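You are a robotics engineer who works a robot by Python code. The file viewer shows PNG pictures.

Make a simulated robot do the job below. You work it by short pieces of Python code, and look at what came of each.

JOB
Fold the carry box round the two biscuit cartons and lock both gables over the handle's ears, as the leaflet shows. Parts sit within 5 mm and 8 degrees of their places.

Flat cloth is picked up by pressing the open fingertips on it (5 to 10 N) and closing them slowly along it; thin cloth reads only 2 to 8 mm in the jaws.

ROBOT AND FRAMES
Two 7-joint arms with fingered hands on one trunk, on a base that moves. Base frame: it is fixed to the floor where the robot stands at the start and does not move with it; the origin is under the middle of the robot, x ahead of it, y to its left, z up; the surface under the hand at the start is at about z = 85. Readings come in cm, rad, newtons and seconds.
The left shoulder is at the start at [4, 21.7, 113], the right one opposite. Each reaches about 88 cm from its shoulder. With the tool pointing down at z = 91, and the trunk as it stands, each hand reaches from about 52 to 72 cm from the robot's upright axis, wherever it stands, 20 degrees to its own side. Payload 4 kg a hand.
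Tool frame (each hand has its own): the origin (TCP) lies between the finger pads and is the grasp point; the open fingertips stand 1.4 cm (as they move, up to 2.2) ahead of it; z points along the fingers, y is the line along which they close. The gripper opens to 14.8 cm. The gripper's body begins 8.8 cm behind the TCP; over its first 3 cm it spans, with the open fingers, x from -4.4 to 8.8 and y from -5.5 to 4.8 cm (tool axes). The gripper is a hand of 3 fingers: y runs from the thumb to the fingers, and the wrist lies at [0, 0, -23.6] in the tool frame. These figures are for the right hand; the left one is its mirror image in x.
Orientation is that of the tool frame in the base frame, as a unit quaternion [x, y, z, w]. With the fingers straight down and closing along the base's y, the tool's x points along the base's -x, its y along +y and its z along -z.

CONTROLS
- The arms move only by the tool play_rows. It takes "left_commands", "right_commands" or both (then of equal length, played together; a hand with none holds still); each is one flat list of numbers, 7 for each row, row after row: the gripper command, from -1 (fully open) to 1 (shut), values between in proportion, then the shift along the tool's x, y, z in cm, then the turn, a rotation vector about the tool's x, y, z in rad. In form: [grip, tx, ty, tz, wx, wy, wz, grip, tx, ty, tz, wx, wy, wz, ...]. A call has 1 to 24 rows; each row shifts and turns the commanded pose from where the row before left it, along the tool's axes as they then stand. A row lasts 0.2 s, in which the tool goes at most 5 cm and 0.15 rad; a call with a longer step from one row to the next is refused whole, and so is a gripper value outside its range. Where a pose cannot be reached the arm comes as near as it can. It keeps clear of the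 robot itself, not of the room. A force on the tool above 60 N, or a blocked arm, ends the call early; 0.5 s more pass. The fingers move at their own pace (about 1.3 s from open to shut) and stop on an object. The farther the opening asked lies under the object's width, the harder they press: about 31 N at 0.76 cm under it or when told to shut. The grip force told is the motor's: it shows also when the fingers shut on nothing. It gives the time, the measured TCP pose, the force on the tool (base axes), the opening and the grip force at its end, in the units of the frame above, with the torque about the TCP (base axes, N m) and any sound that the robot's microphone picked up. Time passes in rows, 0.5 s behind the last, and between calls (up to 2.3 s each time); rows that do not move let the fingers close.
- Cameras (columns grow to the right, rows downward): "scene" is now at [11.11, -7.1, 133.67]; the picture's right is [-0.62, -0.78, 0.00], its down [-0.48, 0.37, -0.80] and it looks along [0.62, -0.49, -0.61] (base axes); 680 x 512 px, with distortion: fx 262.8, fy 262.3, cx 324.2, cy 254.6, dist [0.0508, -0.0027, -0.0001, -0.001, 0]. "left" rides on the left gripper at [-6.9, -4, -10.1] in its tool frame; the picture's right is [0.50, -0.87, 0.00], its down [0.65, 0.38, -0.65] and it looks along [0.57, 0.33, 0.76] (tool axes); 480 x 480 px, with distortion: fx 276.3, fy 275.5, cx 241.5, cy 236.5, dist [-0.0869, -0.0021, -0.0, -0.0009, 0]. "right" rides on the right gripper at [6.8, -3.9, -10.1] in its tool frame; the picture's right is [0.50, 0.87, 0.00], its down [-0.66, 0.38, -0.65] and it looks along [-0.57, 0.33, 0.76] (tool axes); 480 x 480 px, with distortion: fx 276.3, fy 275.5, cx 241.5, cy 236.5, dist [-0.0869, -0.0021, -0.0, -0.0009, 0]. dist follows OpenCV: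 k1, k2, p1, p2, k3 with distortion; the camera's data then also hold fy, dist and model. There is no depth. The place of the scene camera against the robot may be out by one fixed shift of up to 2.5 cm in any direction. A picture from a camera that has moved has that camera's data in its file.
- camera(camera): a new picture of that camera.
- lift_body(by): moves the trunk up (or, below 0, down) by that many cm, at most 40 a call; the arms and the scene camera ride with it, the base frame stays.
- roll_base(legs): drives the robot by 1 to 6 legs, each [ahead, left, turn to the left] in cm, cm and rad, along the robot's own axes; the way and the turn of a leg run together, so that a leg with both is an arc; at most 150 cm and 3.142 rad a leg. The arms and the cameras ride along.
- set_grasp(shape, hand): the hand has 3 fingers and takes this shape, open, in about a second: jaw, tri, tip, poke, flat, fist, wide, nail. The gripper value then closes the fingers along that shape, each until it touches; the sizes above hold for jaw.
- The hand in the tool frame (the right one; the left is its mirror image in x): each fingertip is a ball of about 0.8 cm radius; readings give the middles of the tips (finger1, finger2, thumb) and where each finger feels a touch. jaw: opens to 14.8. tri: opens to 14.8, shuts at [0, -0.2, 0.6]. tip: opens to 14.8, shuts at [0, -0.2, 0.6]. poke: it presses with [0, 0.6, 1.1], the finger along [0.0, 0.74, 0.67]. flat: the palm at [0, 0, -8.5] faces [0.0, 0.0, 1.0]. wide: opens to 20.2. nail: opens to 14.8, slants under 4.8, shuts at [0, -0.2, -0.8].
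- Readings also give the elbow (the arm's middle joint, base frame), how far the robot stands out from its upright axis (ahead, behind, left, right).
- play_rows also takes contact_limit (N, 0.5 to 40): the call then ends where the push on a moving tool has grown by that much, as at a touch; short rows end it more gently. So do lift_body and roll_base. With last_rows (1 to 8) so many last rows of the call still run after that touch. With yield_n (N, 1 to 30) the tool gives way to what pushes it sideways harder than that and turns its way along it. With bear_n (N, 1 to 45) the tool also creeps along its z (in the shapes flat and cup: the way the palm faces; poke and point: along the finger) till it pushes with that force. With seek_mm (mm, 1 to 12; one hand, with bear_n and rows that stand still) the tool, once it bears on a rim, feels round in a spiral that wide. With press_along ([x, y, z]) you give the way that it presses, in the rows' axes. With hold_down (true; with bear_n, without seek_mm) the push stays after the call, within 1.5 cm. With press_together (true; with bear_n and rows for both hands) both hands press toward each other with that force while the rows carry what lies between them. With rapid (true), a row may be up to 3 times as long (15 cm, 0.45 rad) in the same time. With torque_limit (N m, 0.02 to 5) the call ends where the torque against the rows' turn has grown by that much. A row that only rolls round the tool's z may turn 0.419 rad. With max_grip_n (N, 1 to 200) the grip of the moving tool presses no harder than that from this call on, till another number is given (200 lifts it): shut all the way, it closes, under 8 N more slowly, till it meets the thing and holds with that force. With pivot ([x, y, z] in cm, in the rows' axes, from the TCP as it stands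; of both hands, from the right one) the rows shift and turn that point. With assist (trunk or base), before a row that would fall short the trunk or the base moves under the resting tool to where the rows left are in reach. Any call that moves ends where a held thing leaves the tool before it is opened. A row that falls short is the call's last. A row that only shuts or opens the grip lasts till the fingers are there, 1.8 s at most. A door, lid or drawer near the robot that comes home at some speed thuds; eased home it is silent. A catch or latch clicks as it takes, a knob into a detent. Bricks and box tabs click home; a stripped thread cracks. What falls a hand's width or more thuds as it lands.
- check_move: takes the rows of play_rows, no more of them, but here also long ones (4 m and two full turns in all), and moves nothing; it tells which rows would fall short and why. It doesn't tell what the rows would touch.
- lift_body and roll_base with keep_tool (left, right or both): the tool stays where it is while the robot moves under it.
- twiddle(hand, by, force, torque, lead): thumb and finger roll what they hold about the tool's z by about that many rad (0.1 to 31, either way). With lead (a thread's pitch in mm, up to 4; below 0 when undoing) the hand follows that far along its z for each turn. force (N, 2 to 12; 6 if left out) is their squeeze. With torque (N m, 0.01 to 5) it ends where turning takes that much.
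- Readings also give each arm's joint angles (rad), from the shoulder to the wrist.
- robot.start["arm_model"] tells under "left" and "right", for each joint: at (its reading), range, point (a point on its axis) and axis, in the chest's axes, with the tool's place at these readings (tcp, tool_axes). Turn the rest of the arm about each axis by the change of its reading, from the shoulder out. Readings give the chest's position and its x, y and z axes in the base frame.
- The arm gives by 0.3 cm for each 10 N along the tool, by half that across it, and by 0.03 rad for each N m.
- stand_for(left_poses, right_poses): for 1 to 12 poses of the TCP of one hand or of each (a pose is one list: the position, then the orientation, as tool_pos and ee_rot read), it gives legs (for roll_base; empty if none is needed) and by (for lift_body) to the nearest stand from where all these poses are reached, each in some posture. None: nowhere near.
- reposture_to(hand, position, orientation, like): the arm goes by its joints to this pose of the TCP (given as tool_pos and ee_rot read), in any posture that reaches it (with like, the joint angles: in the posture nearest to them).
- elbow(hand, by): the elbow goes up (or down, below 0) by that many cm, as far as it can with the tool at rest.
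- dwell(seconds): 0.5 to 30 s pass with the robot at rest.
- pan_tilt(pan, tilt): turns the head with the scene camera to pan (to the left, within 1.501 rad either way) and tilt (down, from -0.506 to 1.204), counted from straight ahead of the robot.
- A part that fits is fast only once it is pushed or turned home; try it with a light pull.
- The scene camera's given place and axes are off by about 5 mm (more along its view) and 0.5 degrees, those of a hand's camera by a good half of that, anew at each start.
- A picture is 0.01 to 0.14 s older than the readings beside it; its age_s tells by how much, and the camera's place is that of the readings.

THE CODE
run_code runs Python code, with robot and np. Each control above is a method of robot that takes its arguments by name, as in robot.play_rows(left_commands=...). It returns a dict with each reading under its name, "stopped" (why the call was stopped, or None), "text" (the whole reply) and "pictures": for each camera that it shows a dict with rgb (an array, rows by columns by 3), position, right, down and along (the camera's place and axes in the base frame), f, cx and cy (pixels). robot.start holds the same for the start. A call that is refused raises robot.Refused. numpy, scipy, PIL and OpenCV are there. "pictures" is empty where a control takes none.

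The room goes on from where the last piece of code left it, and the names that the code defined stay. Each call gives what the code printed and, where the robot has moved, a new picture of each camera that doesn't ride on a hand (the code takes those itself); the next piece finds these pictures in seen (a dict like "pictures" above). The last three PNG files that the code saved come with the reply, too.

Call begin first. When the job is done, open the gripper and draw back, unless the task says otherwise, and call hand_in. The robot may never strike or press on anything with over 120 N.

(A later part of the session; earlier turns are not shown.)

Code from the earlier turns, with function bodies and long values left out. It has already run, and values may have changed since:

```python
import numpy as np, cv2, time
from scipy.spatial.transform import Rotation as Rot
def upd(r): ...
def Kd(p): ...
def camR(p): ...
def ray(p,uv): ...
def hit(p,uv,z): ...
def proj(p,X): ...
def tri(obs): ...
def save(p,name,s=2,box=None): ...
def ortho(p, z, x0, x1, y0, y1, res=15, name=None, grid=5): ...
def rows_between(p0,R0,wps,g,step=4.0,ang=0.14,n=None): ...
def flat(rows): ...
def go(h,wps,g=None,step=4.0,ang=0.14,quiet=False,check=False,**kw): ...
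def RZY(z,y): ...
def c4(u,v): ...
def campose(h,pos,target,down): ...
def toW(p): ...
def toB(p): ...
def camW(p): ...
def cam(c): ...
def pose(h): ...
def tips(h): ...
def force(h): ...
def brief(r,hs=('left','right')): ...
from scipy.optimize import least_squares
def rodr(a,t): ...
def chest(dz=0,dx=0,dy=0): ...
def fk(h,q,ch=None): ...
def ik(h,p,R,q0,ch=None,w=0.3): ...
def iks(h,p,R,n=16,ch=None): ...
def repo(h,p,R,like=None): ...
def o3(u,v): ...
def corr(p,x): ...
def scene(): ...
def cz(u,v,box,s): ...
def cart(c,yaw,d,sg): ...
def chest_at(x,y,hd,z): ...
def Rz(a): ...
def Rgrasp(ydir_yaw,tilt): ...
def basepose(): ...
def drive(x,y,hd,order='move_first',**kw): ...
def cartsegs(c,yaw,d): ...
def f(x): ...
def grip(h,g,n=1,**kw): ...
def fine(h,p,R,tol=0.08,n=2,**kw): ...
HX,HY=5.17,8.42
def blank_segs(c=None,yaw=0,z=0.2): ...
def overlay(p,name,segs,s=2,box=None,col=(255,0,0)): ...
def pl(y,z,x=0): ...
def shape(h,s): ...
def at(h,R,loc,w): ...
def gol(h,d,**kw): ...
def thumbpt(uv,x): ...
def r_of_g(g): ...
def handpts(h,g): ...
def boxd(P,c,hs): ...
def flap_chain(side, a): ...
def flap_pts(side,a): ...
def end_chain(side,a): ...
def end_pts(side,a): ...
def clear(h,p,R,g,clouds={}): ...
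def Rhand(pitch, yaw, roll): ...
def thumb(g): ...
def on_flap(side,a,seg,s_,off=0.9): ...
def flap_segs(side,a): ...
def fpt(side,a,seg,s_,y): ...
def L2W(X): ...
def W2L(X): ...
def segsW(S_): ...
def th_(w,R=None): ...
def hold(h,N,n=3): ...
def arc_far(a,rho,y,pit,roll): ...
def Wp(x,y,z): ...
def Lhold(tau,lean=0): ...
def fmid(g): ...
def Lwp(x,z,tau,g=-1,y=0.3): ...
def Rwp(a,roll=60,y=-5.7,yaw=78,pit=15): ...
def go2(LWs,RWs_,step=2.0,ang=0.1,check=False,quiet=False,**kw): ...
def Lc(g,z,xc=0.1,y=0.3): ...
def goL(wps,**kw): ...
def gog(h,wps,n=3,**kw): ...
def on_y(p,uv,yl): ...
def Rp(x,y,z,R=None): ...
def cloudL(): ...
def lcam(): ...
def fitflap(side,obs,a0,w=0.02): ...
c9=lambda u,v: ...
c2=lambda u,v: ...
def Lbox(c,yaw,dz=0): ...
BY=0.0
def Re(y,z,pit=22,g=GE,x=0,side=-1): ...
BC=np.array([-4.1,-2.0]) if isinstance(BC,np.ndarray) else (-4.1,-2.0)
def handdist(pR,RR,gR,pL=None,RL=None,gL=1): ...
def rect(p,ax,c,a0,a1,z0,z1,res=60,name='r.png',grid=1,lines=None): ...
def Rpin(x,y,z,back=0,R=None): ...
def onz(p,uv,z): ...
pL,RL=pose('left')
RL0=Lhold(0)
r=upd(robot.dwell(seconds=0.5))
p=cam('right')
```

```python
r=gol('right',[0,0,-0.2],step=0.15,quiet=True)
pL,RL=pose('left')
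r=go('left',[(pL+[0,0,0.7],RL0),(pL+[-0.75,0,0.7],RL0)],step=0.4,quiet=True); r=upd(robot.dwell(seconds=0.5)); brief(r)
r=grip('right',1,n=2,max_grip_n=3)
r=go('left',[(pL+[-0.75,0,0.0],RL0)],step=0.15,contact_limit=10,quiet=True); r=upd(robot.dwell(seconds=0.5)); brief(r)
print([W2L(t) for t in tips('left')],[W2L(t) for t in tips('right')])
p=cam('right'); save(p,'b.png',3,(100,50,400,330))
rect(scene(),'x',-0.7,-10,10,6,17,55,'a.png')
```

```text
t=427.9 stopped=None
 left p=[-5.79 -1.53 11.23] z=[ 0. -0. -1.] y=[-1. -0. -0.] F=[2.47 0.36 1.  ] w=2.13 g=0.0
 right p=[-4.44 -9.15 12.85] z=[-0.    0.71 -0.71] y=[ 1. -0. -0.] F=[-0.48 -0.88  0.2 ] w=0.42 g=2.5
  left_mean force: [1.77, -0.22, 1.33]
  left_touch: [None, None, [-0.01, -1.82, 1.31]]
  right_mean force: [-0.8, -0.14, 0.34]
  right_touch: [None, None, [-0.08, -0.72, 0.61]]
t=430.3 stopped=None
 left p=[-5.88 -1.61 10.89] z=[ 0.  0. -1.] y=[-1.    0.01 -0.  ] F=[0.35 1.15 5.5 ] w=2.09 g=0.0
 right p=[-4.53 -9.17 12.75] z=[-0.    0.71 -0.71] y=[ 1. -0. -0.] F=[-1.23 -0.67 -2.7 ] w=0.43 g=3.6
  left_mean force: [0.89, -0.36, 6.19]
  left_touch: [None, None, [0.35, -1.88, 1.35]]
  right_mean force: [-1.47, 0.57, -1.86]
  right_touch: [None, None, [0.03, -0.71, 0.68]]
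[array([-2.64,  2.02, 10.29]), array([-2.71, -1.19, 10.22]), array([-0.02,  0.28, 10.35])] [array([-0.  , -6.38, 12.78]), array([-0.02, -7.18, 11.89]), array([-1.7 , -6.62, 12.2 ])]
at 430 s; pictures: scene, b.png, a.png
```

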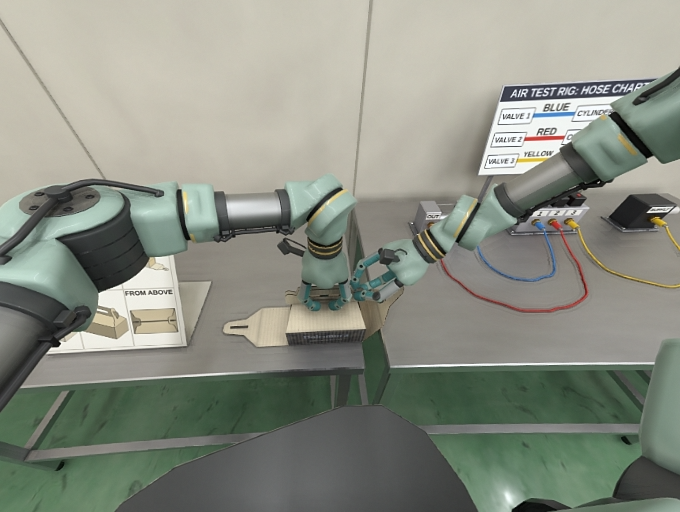

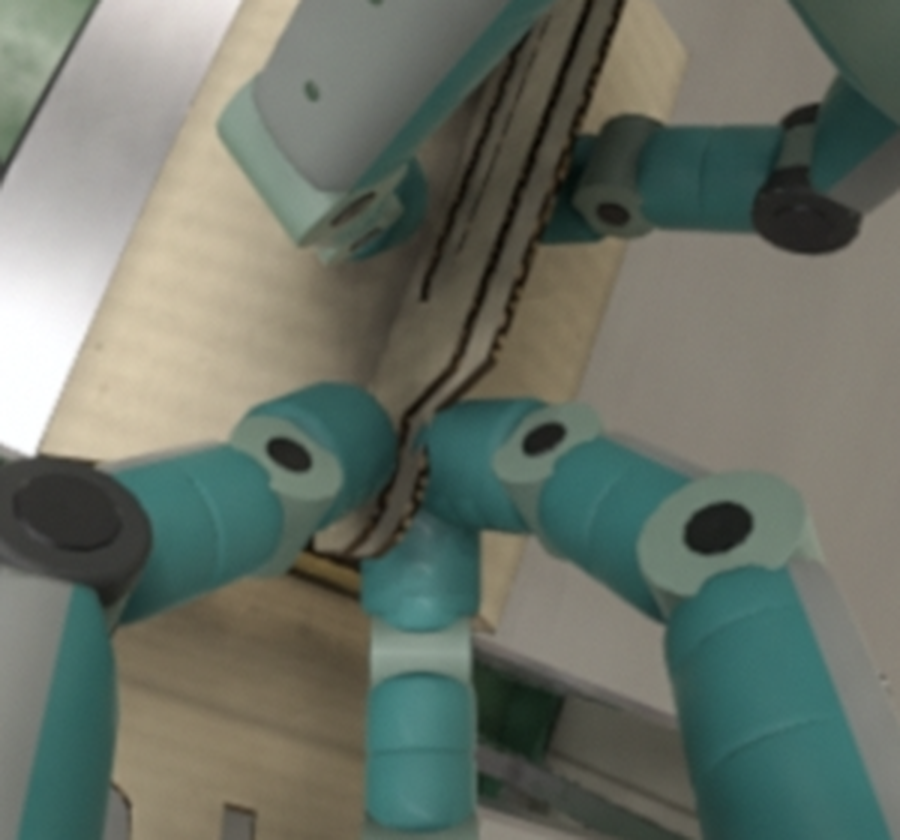

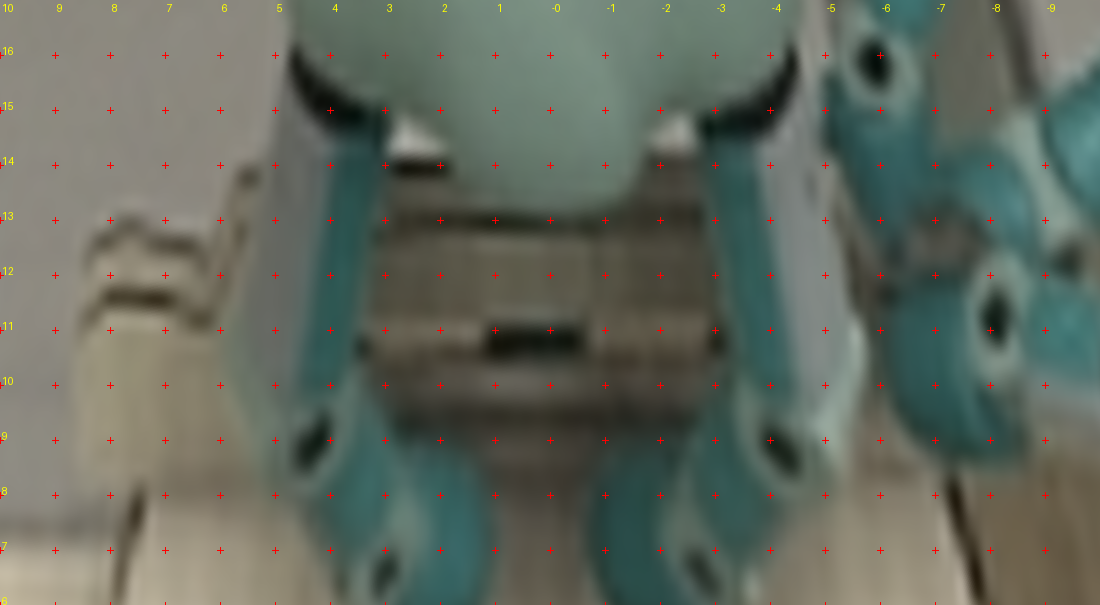

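```python
r=grip('right',0.88,n=3,max_grip_n=200)
r=gol('right',[0,0,-0.65],step=0.2,quiet=True); r=upd(robot.dwell(seconds=0.5)); brief(r)
print([W2L(t) for t in tips('left')],[W2L(t) for t in tips('right')])
p=cam('right'); save(p,'b.png',3,(100,50,400,330))
rect(scene(),'x',-1.0,-10,10,6,17,55,'a.png')
save(lcam(),'c.png',2)
```

```text
t=433.8 stopped=None
 left p=[-5.81 -1.46 10.74] z=[ 0.    0.01 -1.  ] y=[-1.    0.01 -0.  ] F=[1.27 0.36 3.1 ] w=1.91 g=0.5
 right p=[-4.68 -9.04 12.14] z=[-0.    0.71 -0.71] y=[ 1. -0. -0.] F=[-0.38 -0.61 -0.6 ] w=0.80 g=0.0
  left_mean force: [-0.07, 0.27, 2.78]
  left_touch: [None, [1.48, 0.28, 1.54], [0.41, -1.68, 1.45]]
  right_mean force: [-1.18, -0.03, 0.33]
  right_touch: [None, None, [-0.07, -0.83, 0.65]]
[array([-2.48,  1.98, 10.28]), array([-2.55, -0.81, 10.13]), array([-0.15,  0.52, 10.24])] [array([-0.05, -6.08, 12.41]), array([ 0.02, -7.19, 11.21]), array([-2.05, -6.61, 11.63])]
at 434 s; pictures: scene, b.png, a.png, c.png
```

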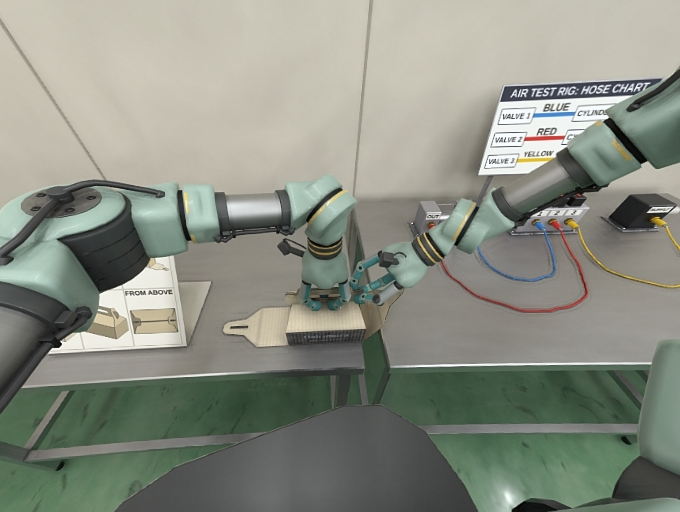

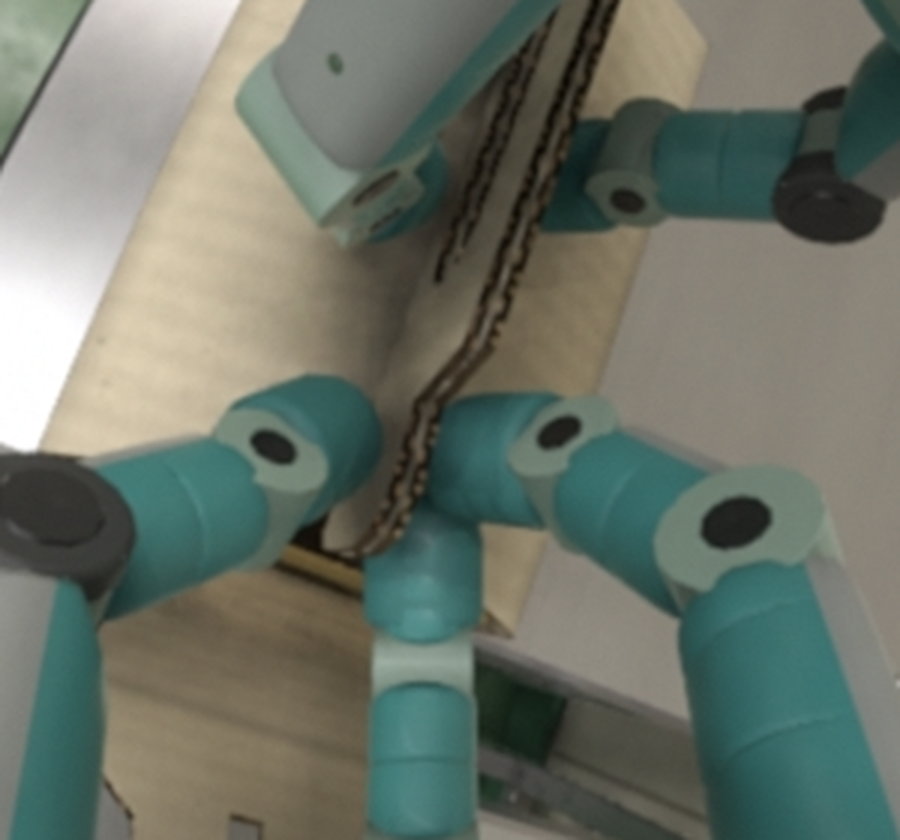

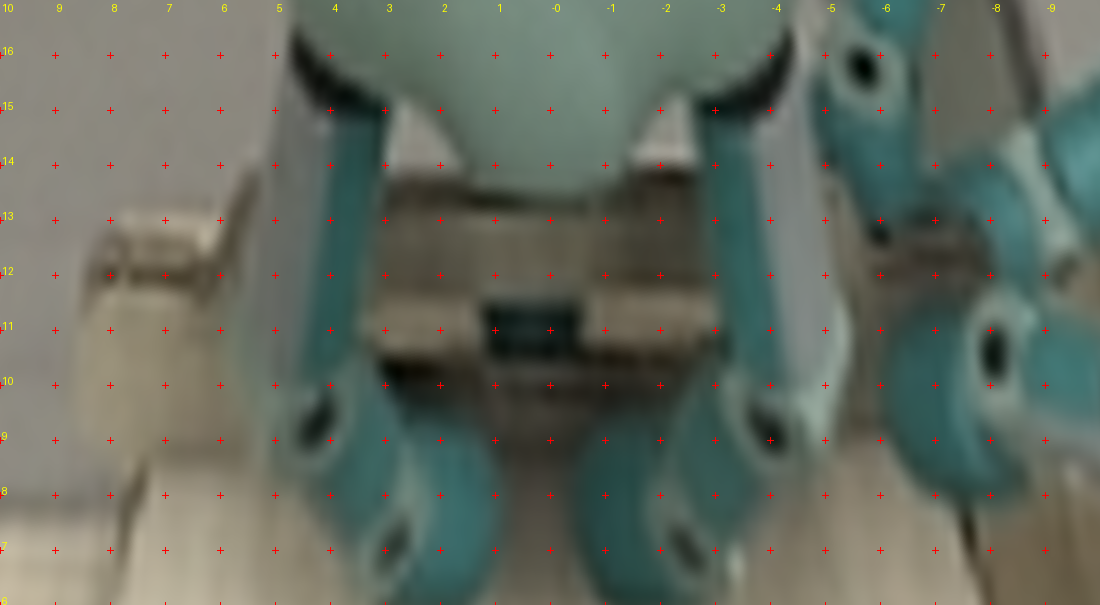

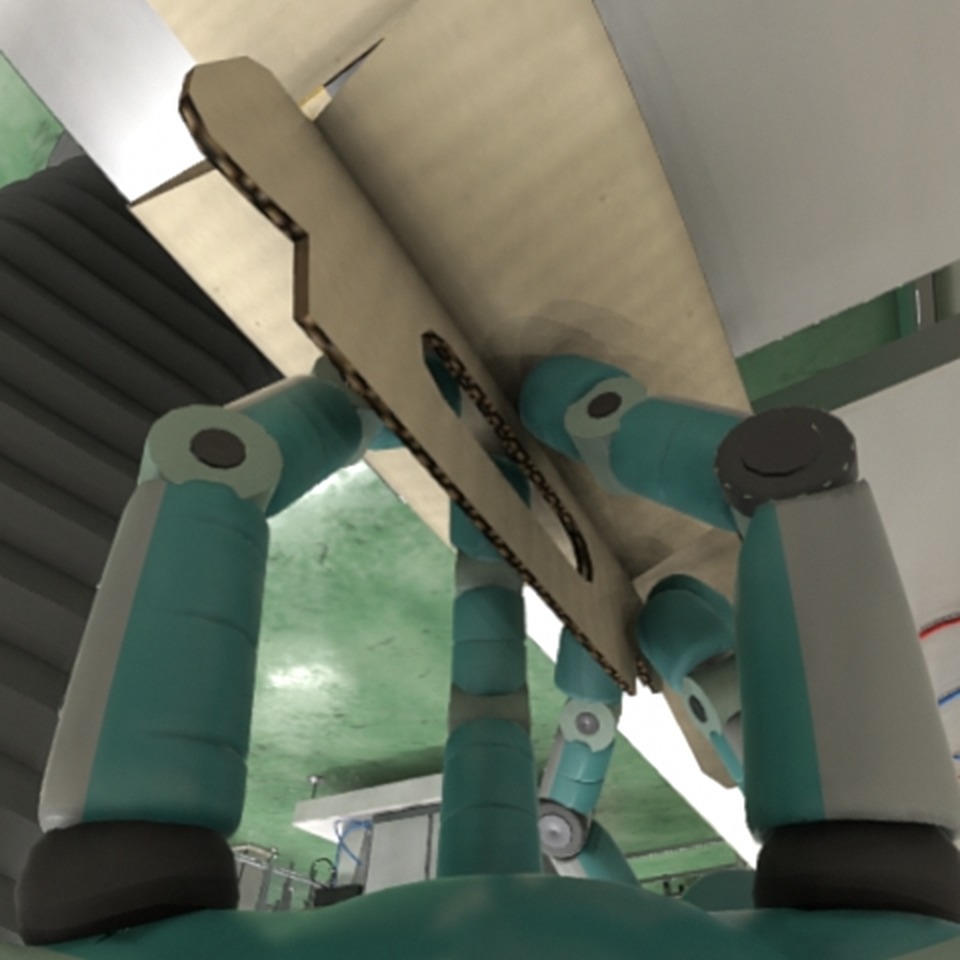

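```python
pL,RL=pose('left'); th=pL+RL.apply(thumb(0.72))
R1=Rz(0.03)*Lhold(-12)
r=go('left',[(at('left',R1,thumb(0.72),th+[0,0,-0.1]),R1)],step=0.2,ang=0.04,quiet=True); r=upd(robot.dwell(seconds=0.5)); brief(r)
print([W2L(t) for t in tips('left')],[W2L(t) for t in tips('right')])
p=cam('right'); save(p,'b.png',3,(100,50,400,330))
rect(scene(),'x',-1.0,-10,10,6,17,55,'a.png')
save(lcam(),'c.png',2)
```

```text
t=436.1 stopped=None
 left p=[-5.5  -1.58 11.11] z=[-0.21 -0.01 -0.98] y=[-0.98 -0.03  0.21] F=[ 1.32 -0.49  3.2 ] w=2.07 g=0.0
 right p=[-4.68 -9.04 12.15] z=[-0.01  0.71 -0.71] y=[ 1.  0. -0.] F=[-1.66 -1.42  0.4 ] w=0.88 g=0.1
  left_mean force: [0.42, -0.98, 2.94]
  left_touch: [None, None, [-0.11, -2.14, 1.49]]
  right_mean force: [-0.78, 0.61, -0.28]
  right_touch: [None, None, [0.05, -0.79, 0.6]]
[array([-2.43,  2.02, 10.73]), array([-2.32, -1.17, 10.7 ]), array([ 0.36,  0.42, 10.17])] [array([-0.05, -6.08, 12.42]), array([ 0.02, -7.19, 11.22]), array([-2.05, -6.61, 11.64])]
at 436 s; pictures: scene, b.png, a.png, c.png
```

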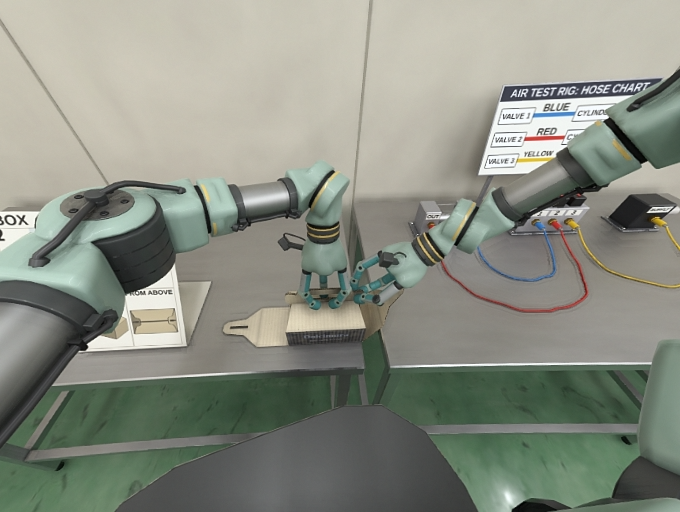

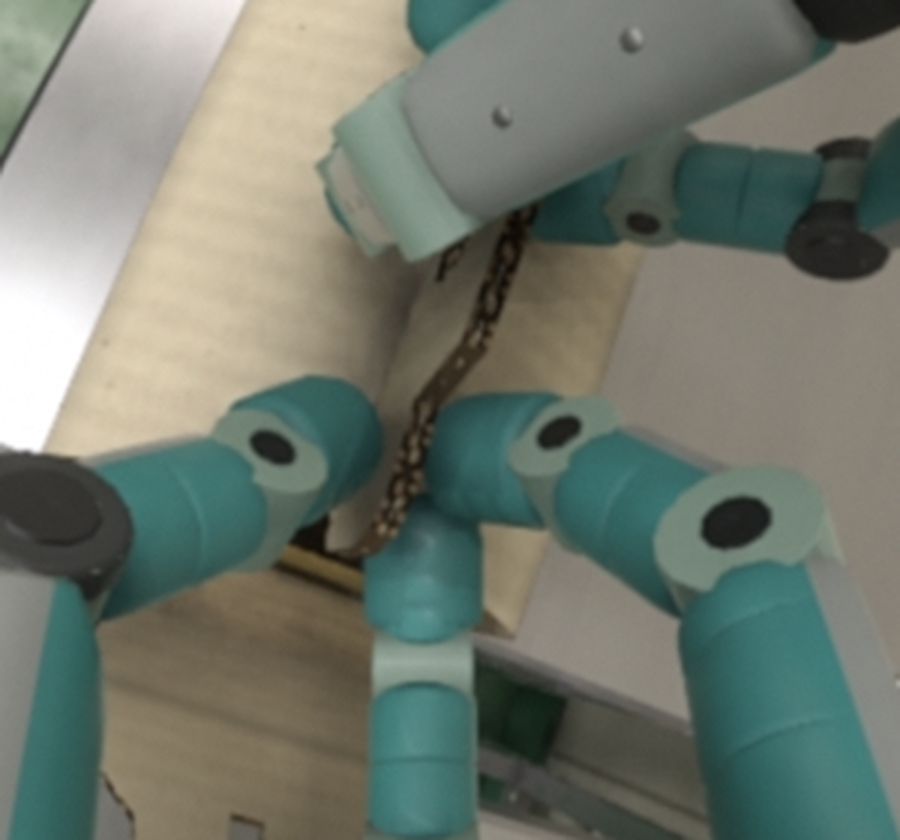

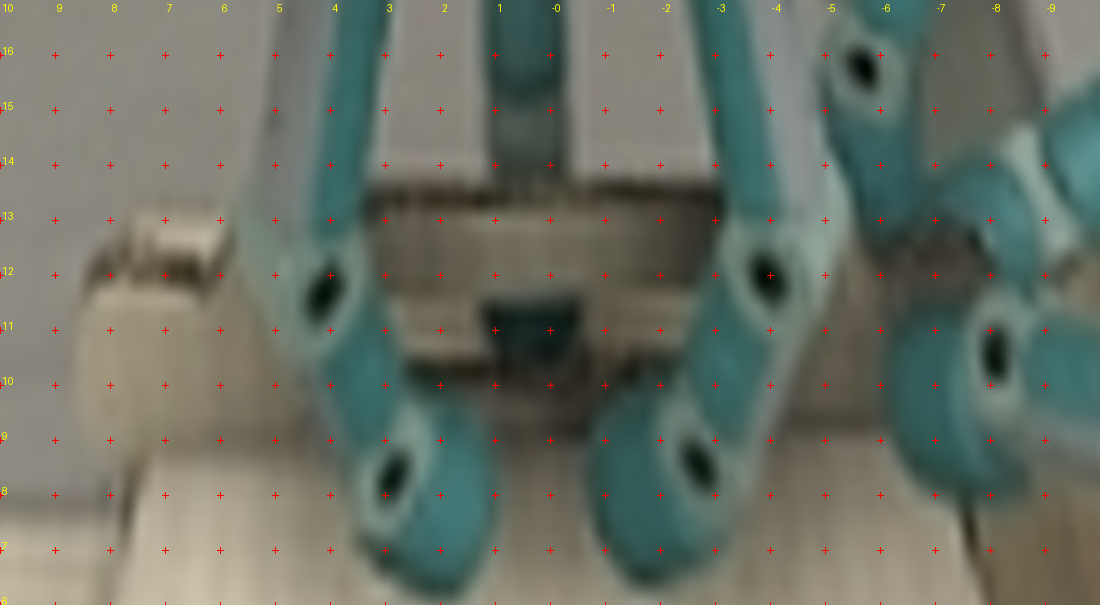

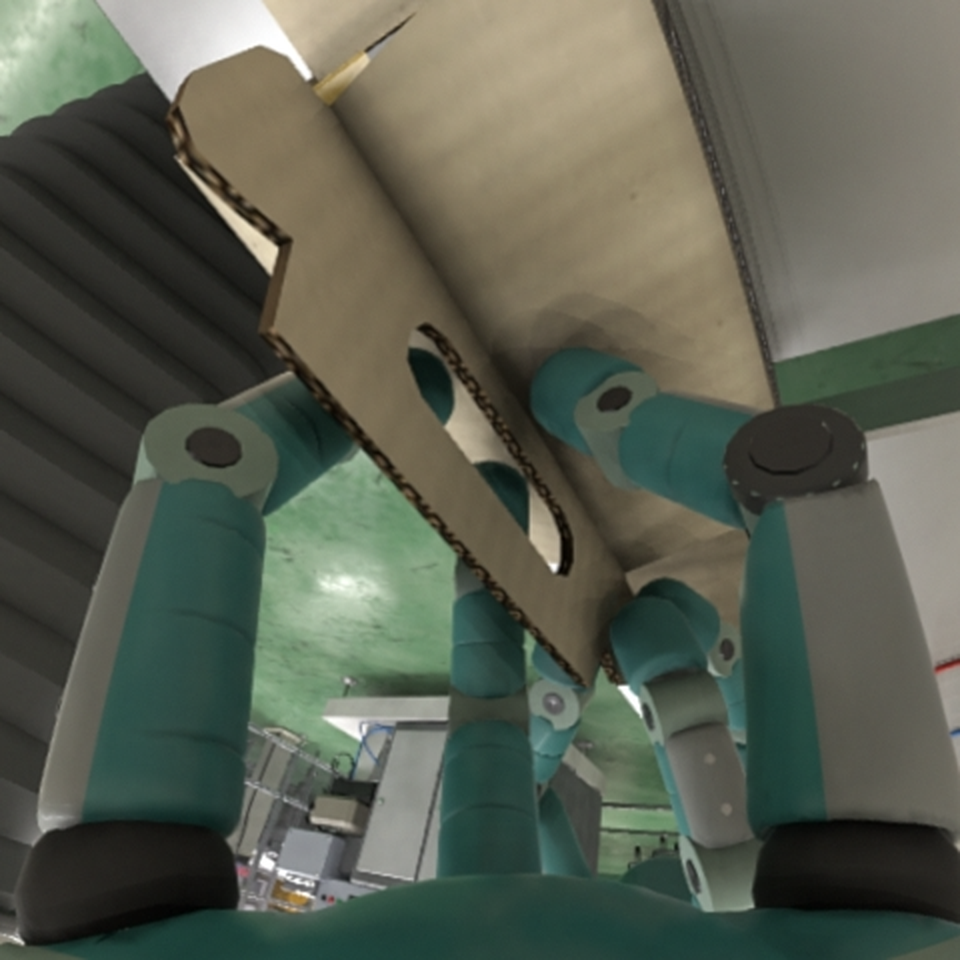

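```python
r=grip('right',1,n=1,max_grip_n=6); r=grip('right',1,n=3,max_grip_n=6)
r=grip('right',1,n=4,max_grip_n=200); r=upd(robot.dwell(seconds=0.5)); brief(r)
print([W2L(t) for t in tips('left')],[W2L(t) for t in tips('right')])
p=cam('right'); save(p,'b.png',3,(100,50,400,330))
rect(scene(),'x',-1.0,-10,10,6,17,55,'a.png')
pl=lcam(); save(pl,'c.png',2)
```

```text
t=439.1 stopped=None
 left p=[-5.45 -1.6  11.13] z=[-0.21 -0.01 -0.98] y=[-0.98 -0.02  0.21] F=[ 1.85 -0.92  2.9 ] w=2.02 g=0.0
 right p=[-4.46 -9.14 12.06] z=[-0.    0.71 -0.71] y=[ 1. -0. -0.] F=[-0.97  1.65 -0.2 ] w=0.49 g=30.4
  left_mean force: [1.63, -1.81, 3.42]
  left_touch: [None, None, [0.02, -2.03, 1.57]]
  right_mean force: [-0.91, 2.51, 0.27]
  right_touch: [None, None, [-0.09, -0.69, 0.46]]
[array([-2.38,  2.01, 10.75]), array([-2.28, -1.18, 10.71]), array([ 0.23,  0.47, 10.09])] [array([-0.06, -6.48, 12.08]), array([-0.14, -7.04, 11.47]), array([-1.6 , -6.8 , 11.63])]
at 439 s; pictures: scene, b.png, a.png, c.png
```

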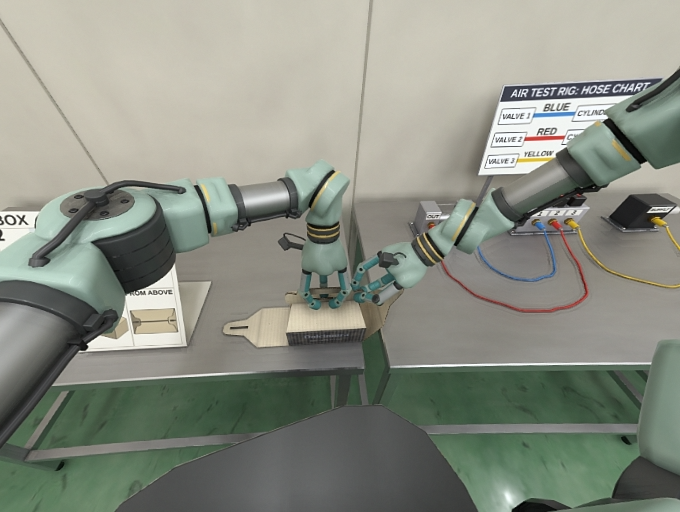

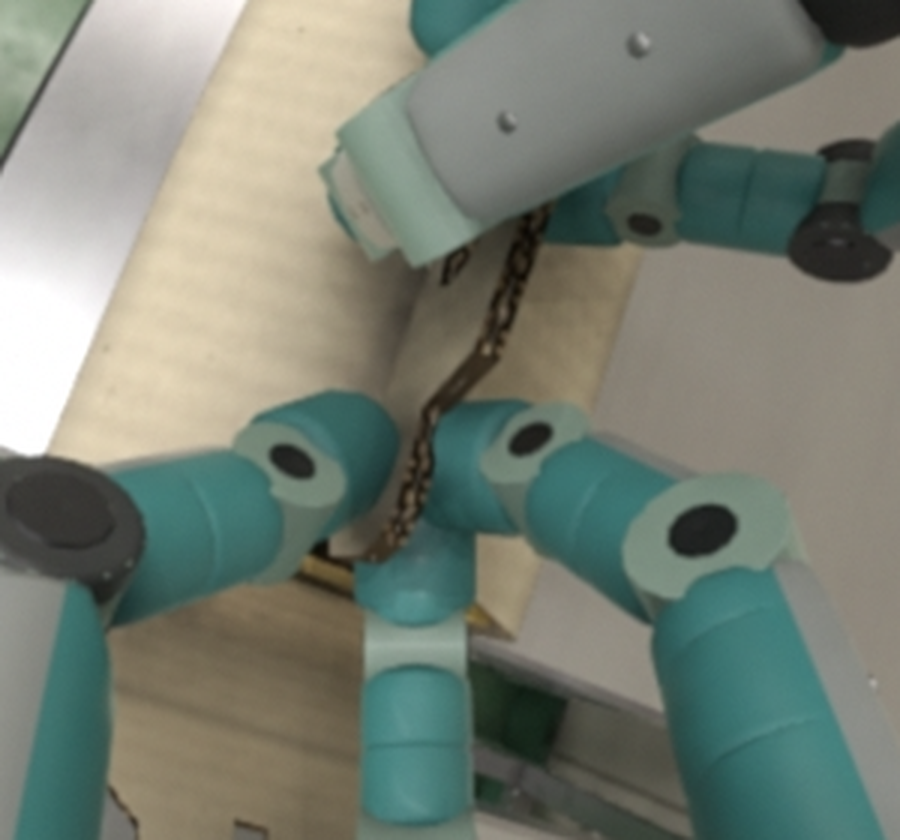

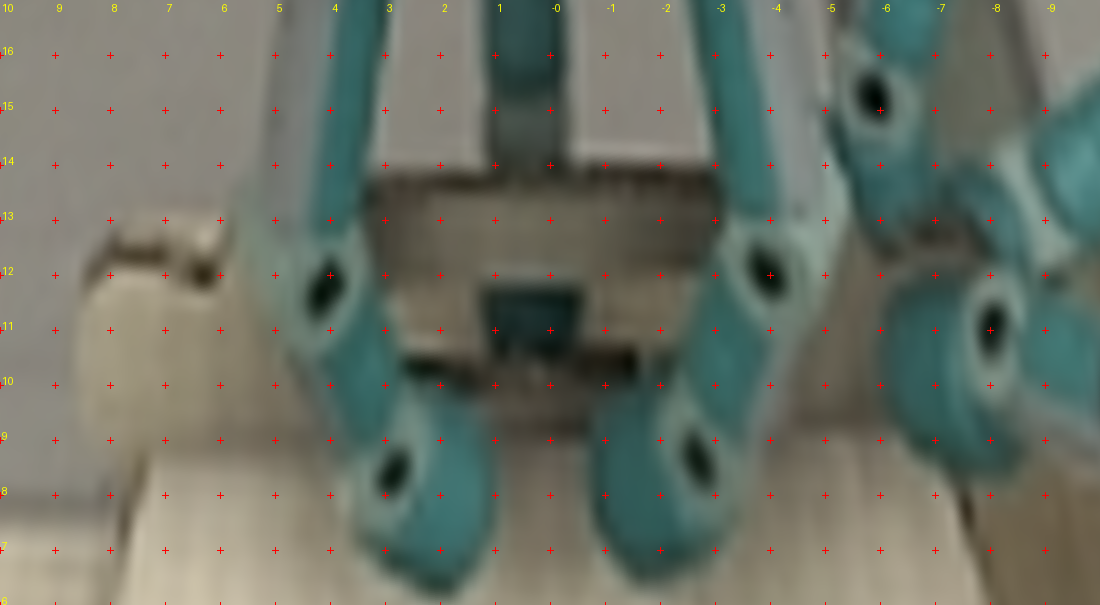

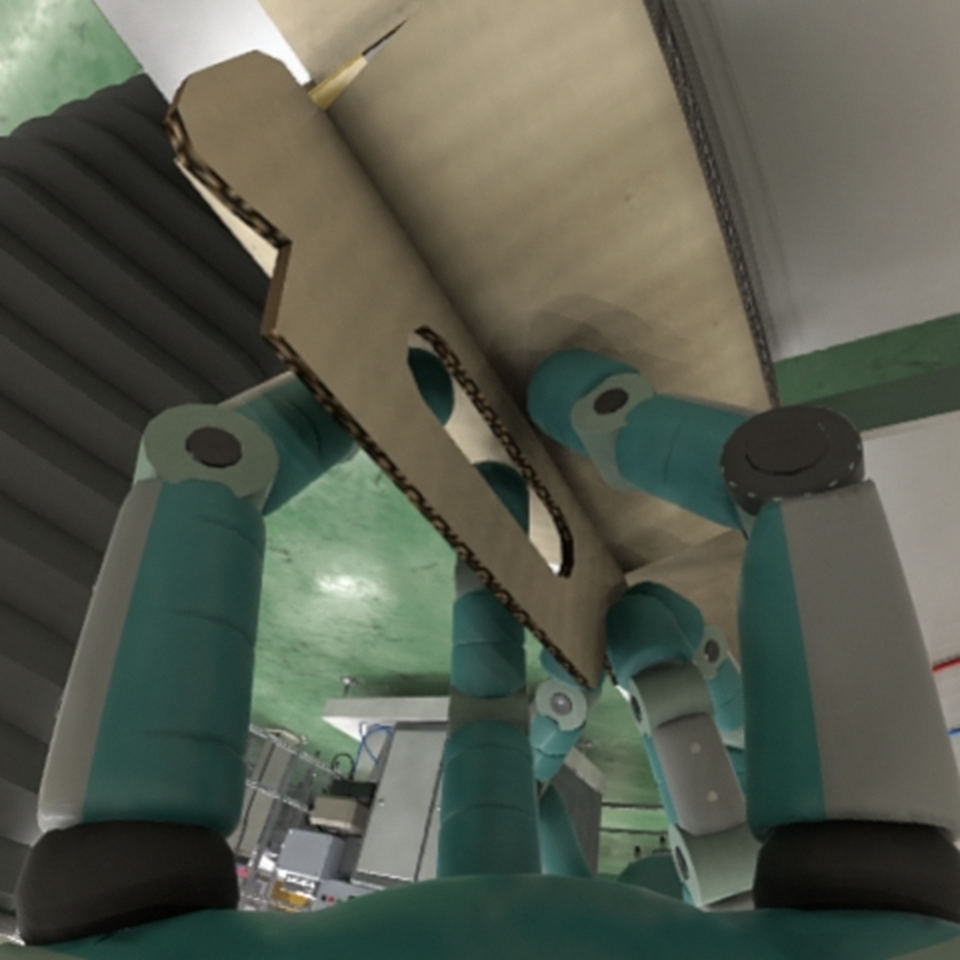

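```python
pL,RL=pose('left')
r=go('left',[(pL+[0.3,0,2.0],Lhold(-6),0.65),(pL+[0.3,0.5,6.5],Lhold(0),0.5)],step=1.0,contact_limit=6)
Rv=Rot.from_rotvec([np.radians(-18),0,0])*Lhold(0)
print(Rv.as_matrix()[:,2])
wps=[(Wp(-2.5,9,18),Lhold(0),0),(Wp(-4.2,14.5,15),Rv,-1),(Wp(-4.2,15.5,10),Rv,-1)]
go('left',wps,check=True)
r=go('left',wps,step=2.5,contact_limit=6); brief(r,('right',))
pl=lcam(); save(pl,'c.png',2); print(W2L(pl['position']))
rect(pl,'y',7.3,-7,7,0,16,60,'a.png')
```

```text
t=442.3 stopped=None
 left p=[-5.33 -1.05 17.43] z=[-0.  0. -1.] y=[-1.   -0.01  0.  ] F=[-0.02 -0.67 -0.2 ] w=3.66 g=0.0
  right_touch: [None, None, [-0.07, -0.71, 0.41]]
[ 0.   -0.31 -0.95]
every row is in reach
left fingertips at the last pose, as now bent (base frame): [[42.8, -32.0, 93.7], [40.9, -36.0, 95.1], [45.4, -35.6, 94.4]]
t=450.7 stopped=None
 left p=[-8.15 13.47  9.75] z=[-0.   -0.31 -0.95] y=[-1.  0.  0.] F=[0.27 0.12 0.  ] w=14.65 g=0.1
  right_touch: [None, None, [-0.01, -0.71, 0.52]]
t=450.7 stopped=None
 right p=[-4.51 -9.16 12.25] z=[-0.    0.71 -0.71] y=[ 1. -0. -0.] F=[0.31 0.03 2.3 ] w=0.55 g=31.1
  right_touch: [None, None, [-0.01, -0.71, 0.52]]
[-0.18 24.57 17.01]
at 451 s; pictures: scene, c.png, a.png
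```

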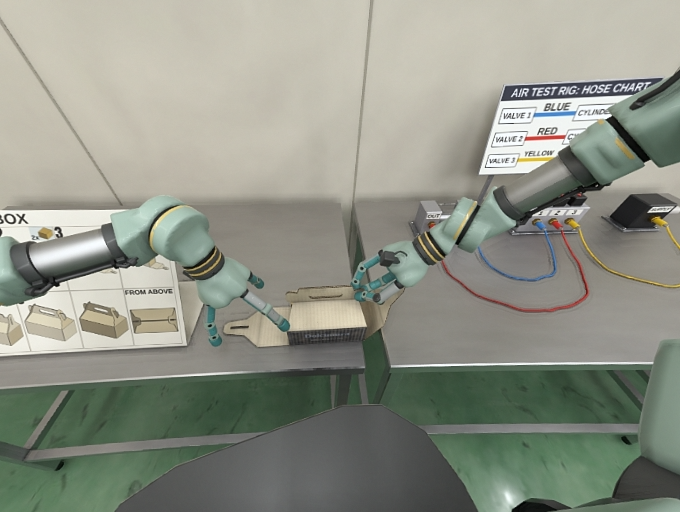

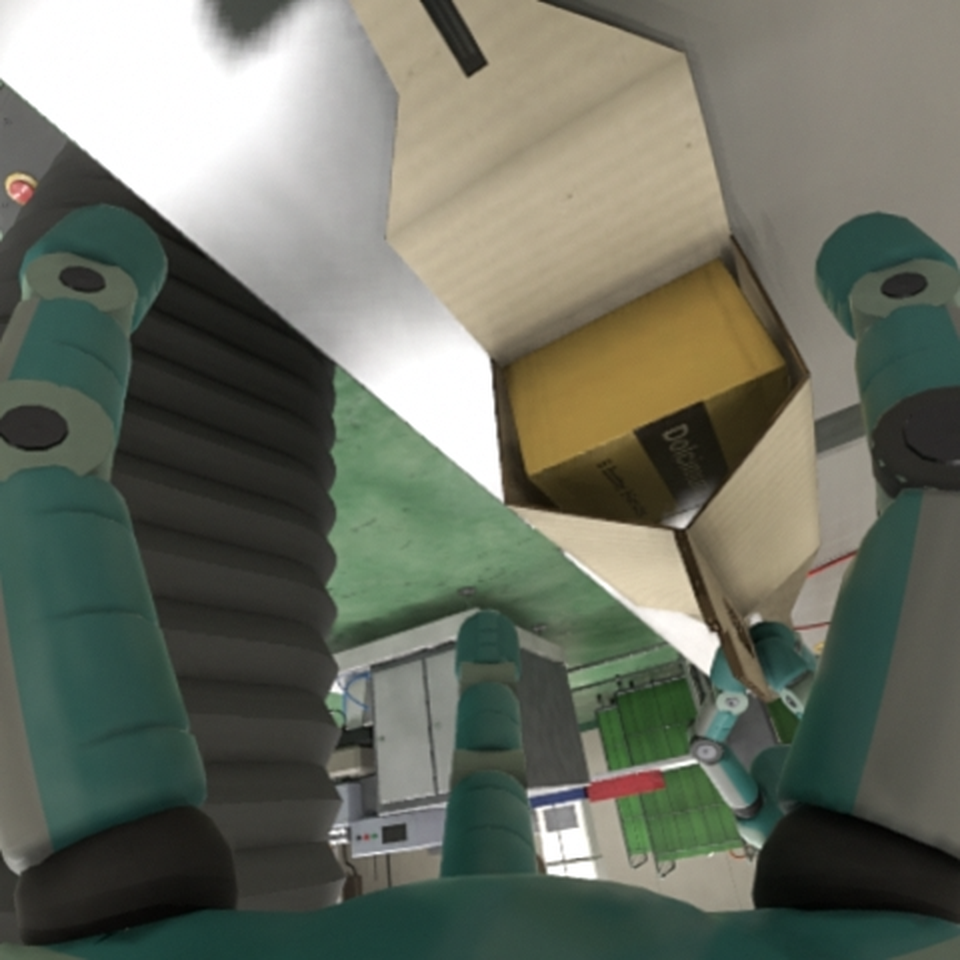

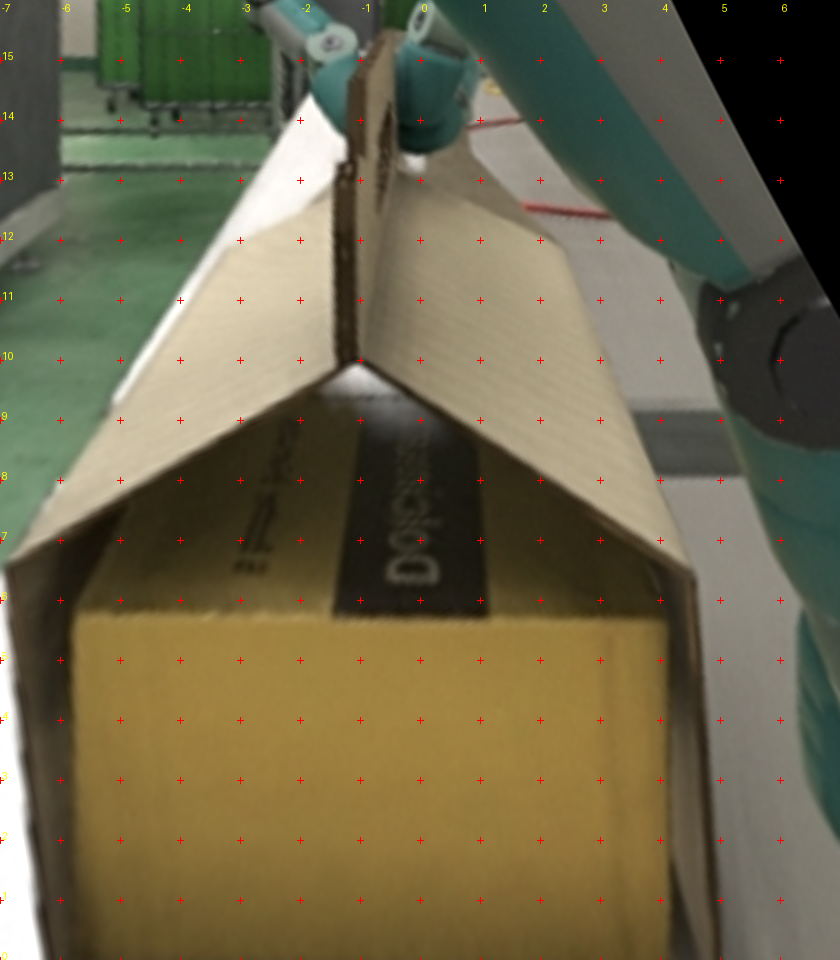

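```python
save(pl,'a.png',5,(230,100,430,300))
def sect(pl,U,sgn=1,y0=None):
    # U: near floor, far floor, near top, far top, ridge near, ridge far (px)
    def model(q):
        cx,cy,cz,wn,wf,pn,pf=q
        P=[[-HX,HY,0.1],[HX,HY,0.1]]
        tn=np.array([-HX-6.88*np.cos(wn),0.1+6.88*np.sin(wn)]); tf=np.array([HX+6.88*np.cos(wf),0.1+6.88*np.sin(wf)])
        rn=tn+5.95*np.array([np.sin(pn),np.cos(pn)]); rf=tf+5.95*np.array([-np.sin(pf),np.cos(pf)])
        P+=[[tn[0],HY,tn[1]],[tf[0],HY,tf[1]],[rn[0],7.3,rn[1]],[rf[0],7.3,rf[1]]]
        P=np.array(P); P[:,1]*=sgn
        return P,Rz(BY).apply(P+[cx,cy,cz])+[BC[0],BC[1],0]
    def f(q): return (proj(pl,model(q)[1])-U).ravel()
    s=least_squares(f,[0,0,0,1.57,1.57,1.0,1.0]); q=s.x
    print('centre off',q[:3],'walls',np.degrees(q[3:5]),'roofs from vertical',np.degrees(q[5:]),'res',np.abs(s.fun).max()); print(model(q)[0][2:,[0,2]].ravel()); return q
BY=0.03
q=sect(pl,np.array([(492,357),(733,236),(505,505),(808,378),(678,530),(690,525)])/2-0.25)
```

```text
centre off [-0.27 -0.03  0.18] walls [82.84 93.32] roofs from vertical [61.98 61.67] res 2.1758504469715376
[-6.03  6.93  4.77  6.97 -0.78  9.72 -0.47  9.79]
at 451 s; pictures: a.png
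```

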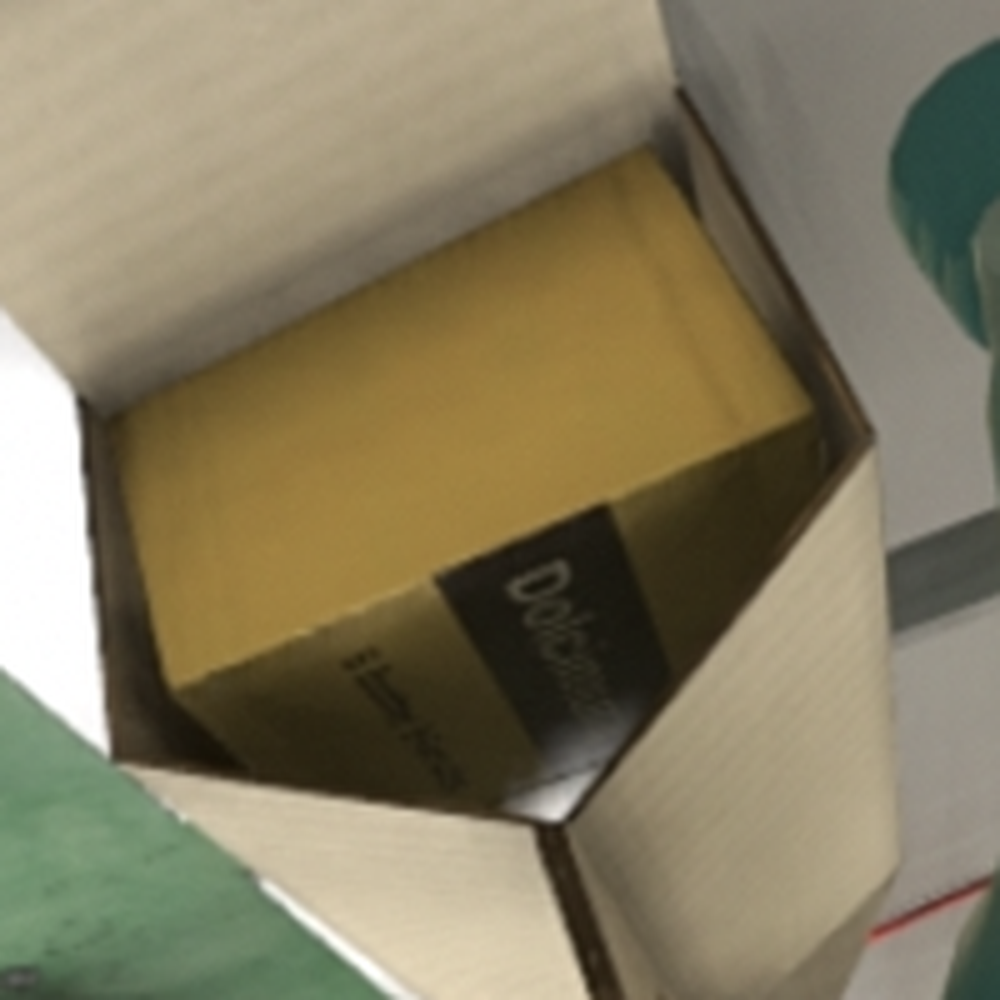

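```python
BC=np.array([-4.37,-2.0]); BY=0.03
RLt=Lhold(-8)
def Lpin(x,y,z,R=None,up=0):
    R=RLt if R is None else R
    return at('left',R,[0,-0.22,0.5],Wp(x,y,z+up))
pR,RR=pose('right')
for g,up in((0.55,4),(0.55,0),(0.95,0)): print(handdist(pR,RR,1,Lpin(-0.62,0,13.25,up=up),RLt,g))
wps=[(Wp(-3.5,14,19),Lhold(0),0),(Lpin(-0.75,0.2,13.25,up=5),RLt,0.55)]
go('left',wps,check=True)
r=go('left',wps,step=3,quiet=True)
r=go('left',[(Lpin(-0.75,0.2,13.25,up=1.5),RLt,0.55)],step=1,contact_limit=4,quiet=True)
r=fine('left',Lpin(-0.7,0.2,13.25),RLt,step=0.5,contact_limit=4); brief(r)
print([W2L(t) for t in tips('left')],[W2L(t) for t in tips('right')])
pl=lcam(); save(pl,'c.png',2)
rect(scene(),'x',-0.7,-10,10,6,17,55,'a.png')
p=cam('right'); save(p,'b.png',2)
```

```text
cam-f10 3.0
f11-f11 3.0
f11-f10 3.1
every row is in reach
left fingertips at the last pose, as now bent (base frame): [[38.3, -41.3, 104.0], [32.7, -54.4, 104.1], [46.7, -52.6, 102.4]]
t=456.7 stopped=None
 left p=[-5.16 -1.74 13.74] z=[-0.14  0.   -0.99] y=[-0.99 -0.04  0.14] F=[ 0.19  0.31 -0.5 ] w=3.21 g=0.0
 right p=[-4.5  -9.17 12.24] z=[-0.    0.71 -0.71] y=[ 1. -0. -0.] F=[0.45 1.42 0.7 ] w=0.55 g=30.4
  right_touch: [None, None, [0.07, -0.67, 0.48]]
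[array([-2.08,  2.32, 13.37]), array([-2.06, -1.81, 13.29]), array([ 1.67,  0.28, 12.76])] [array([-0.02, -6.52, 12.26]), array([-0.12, -7.08, 11.65]), array([-1.47, -6.81, 11.88])]
at 457 s; pictures: scene, c.png, a.png, b.png
```

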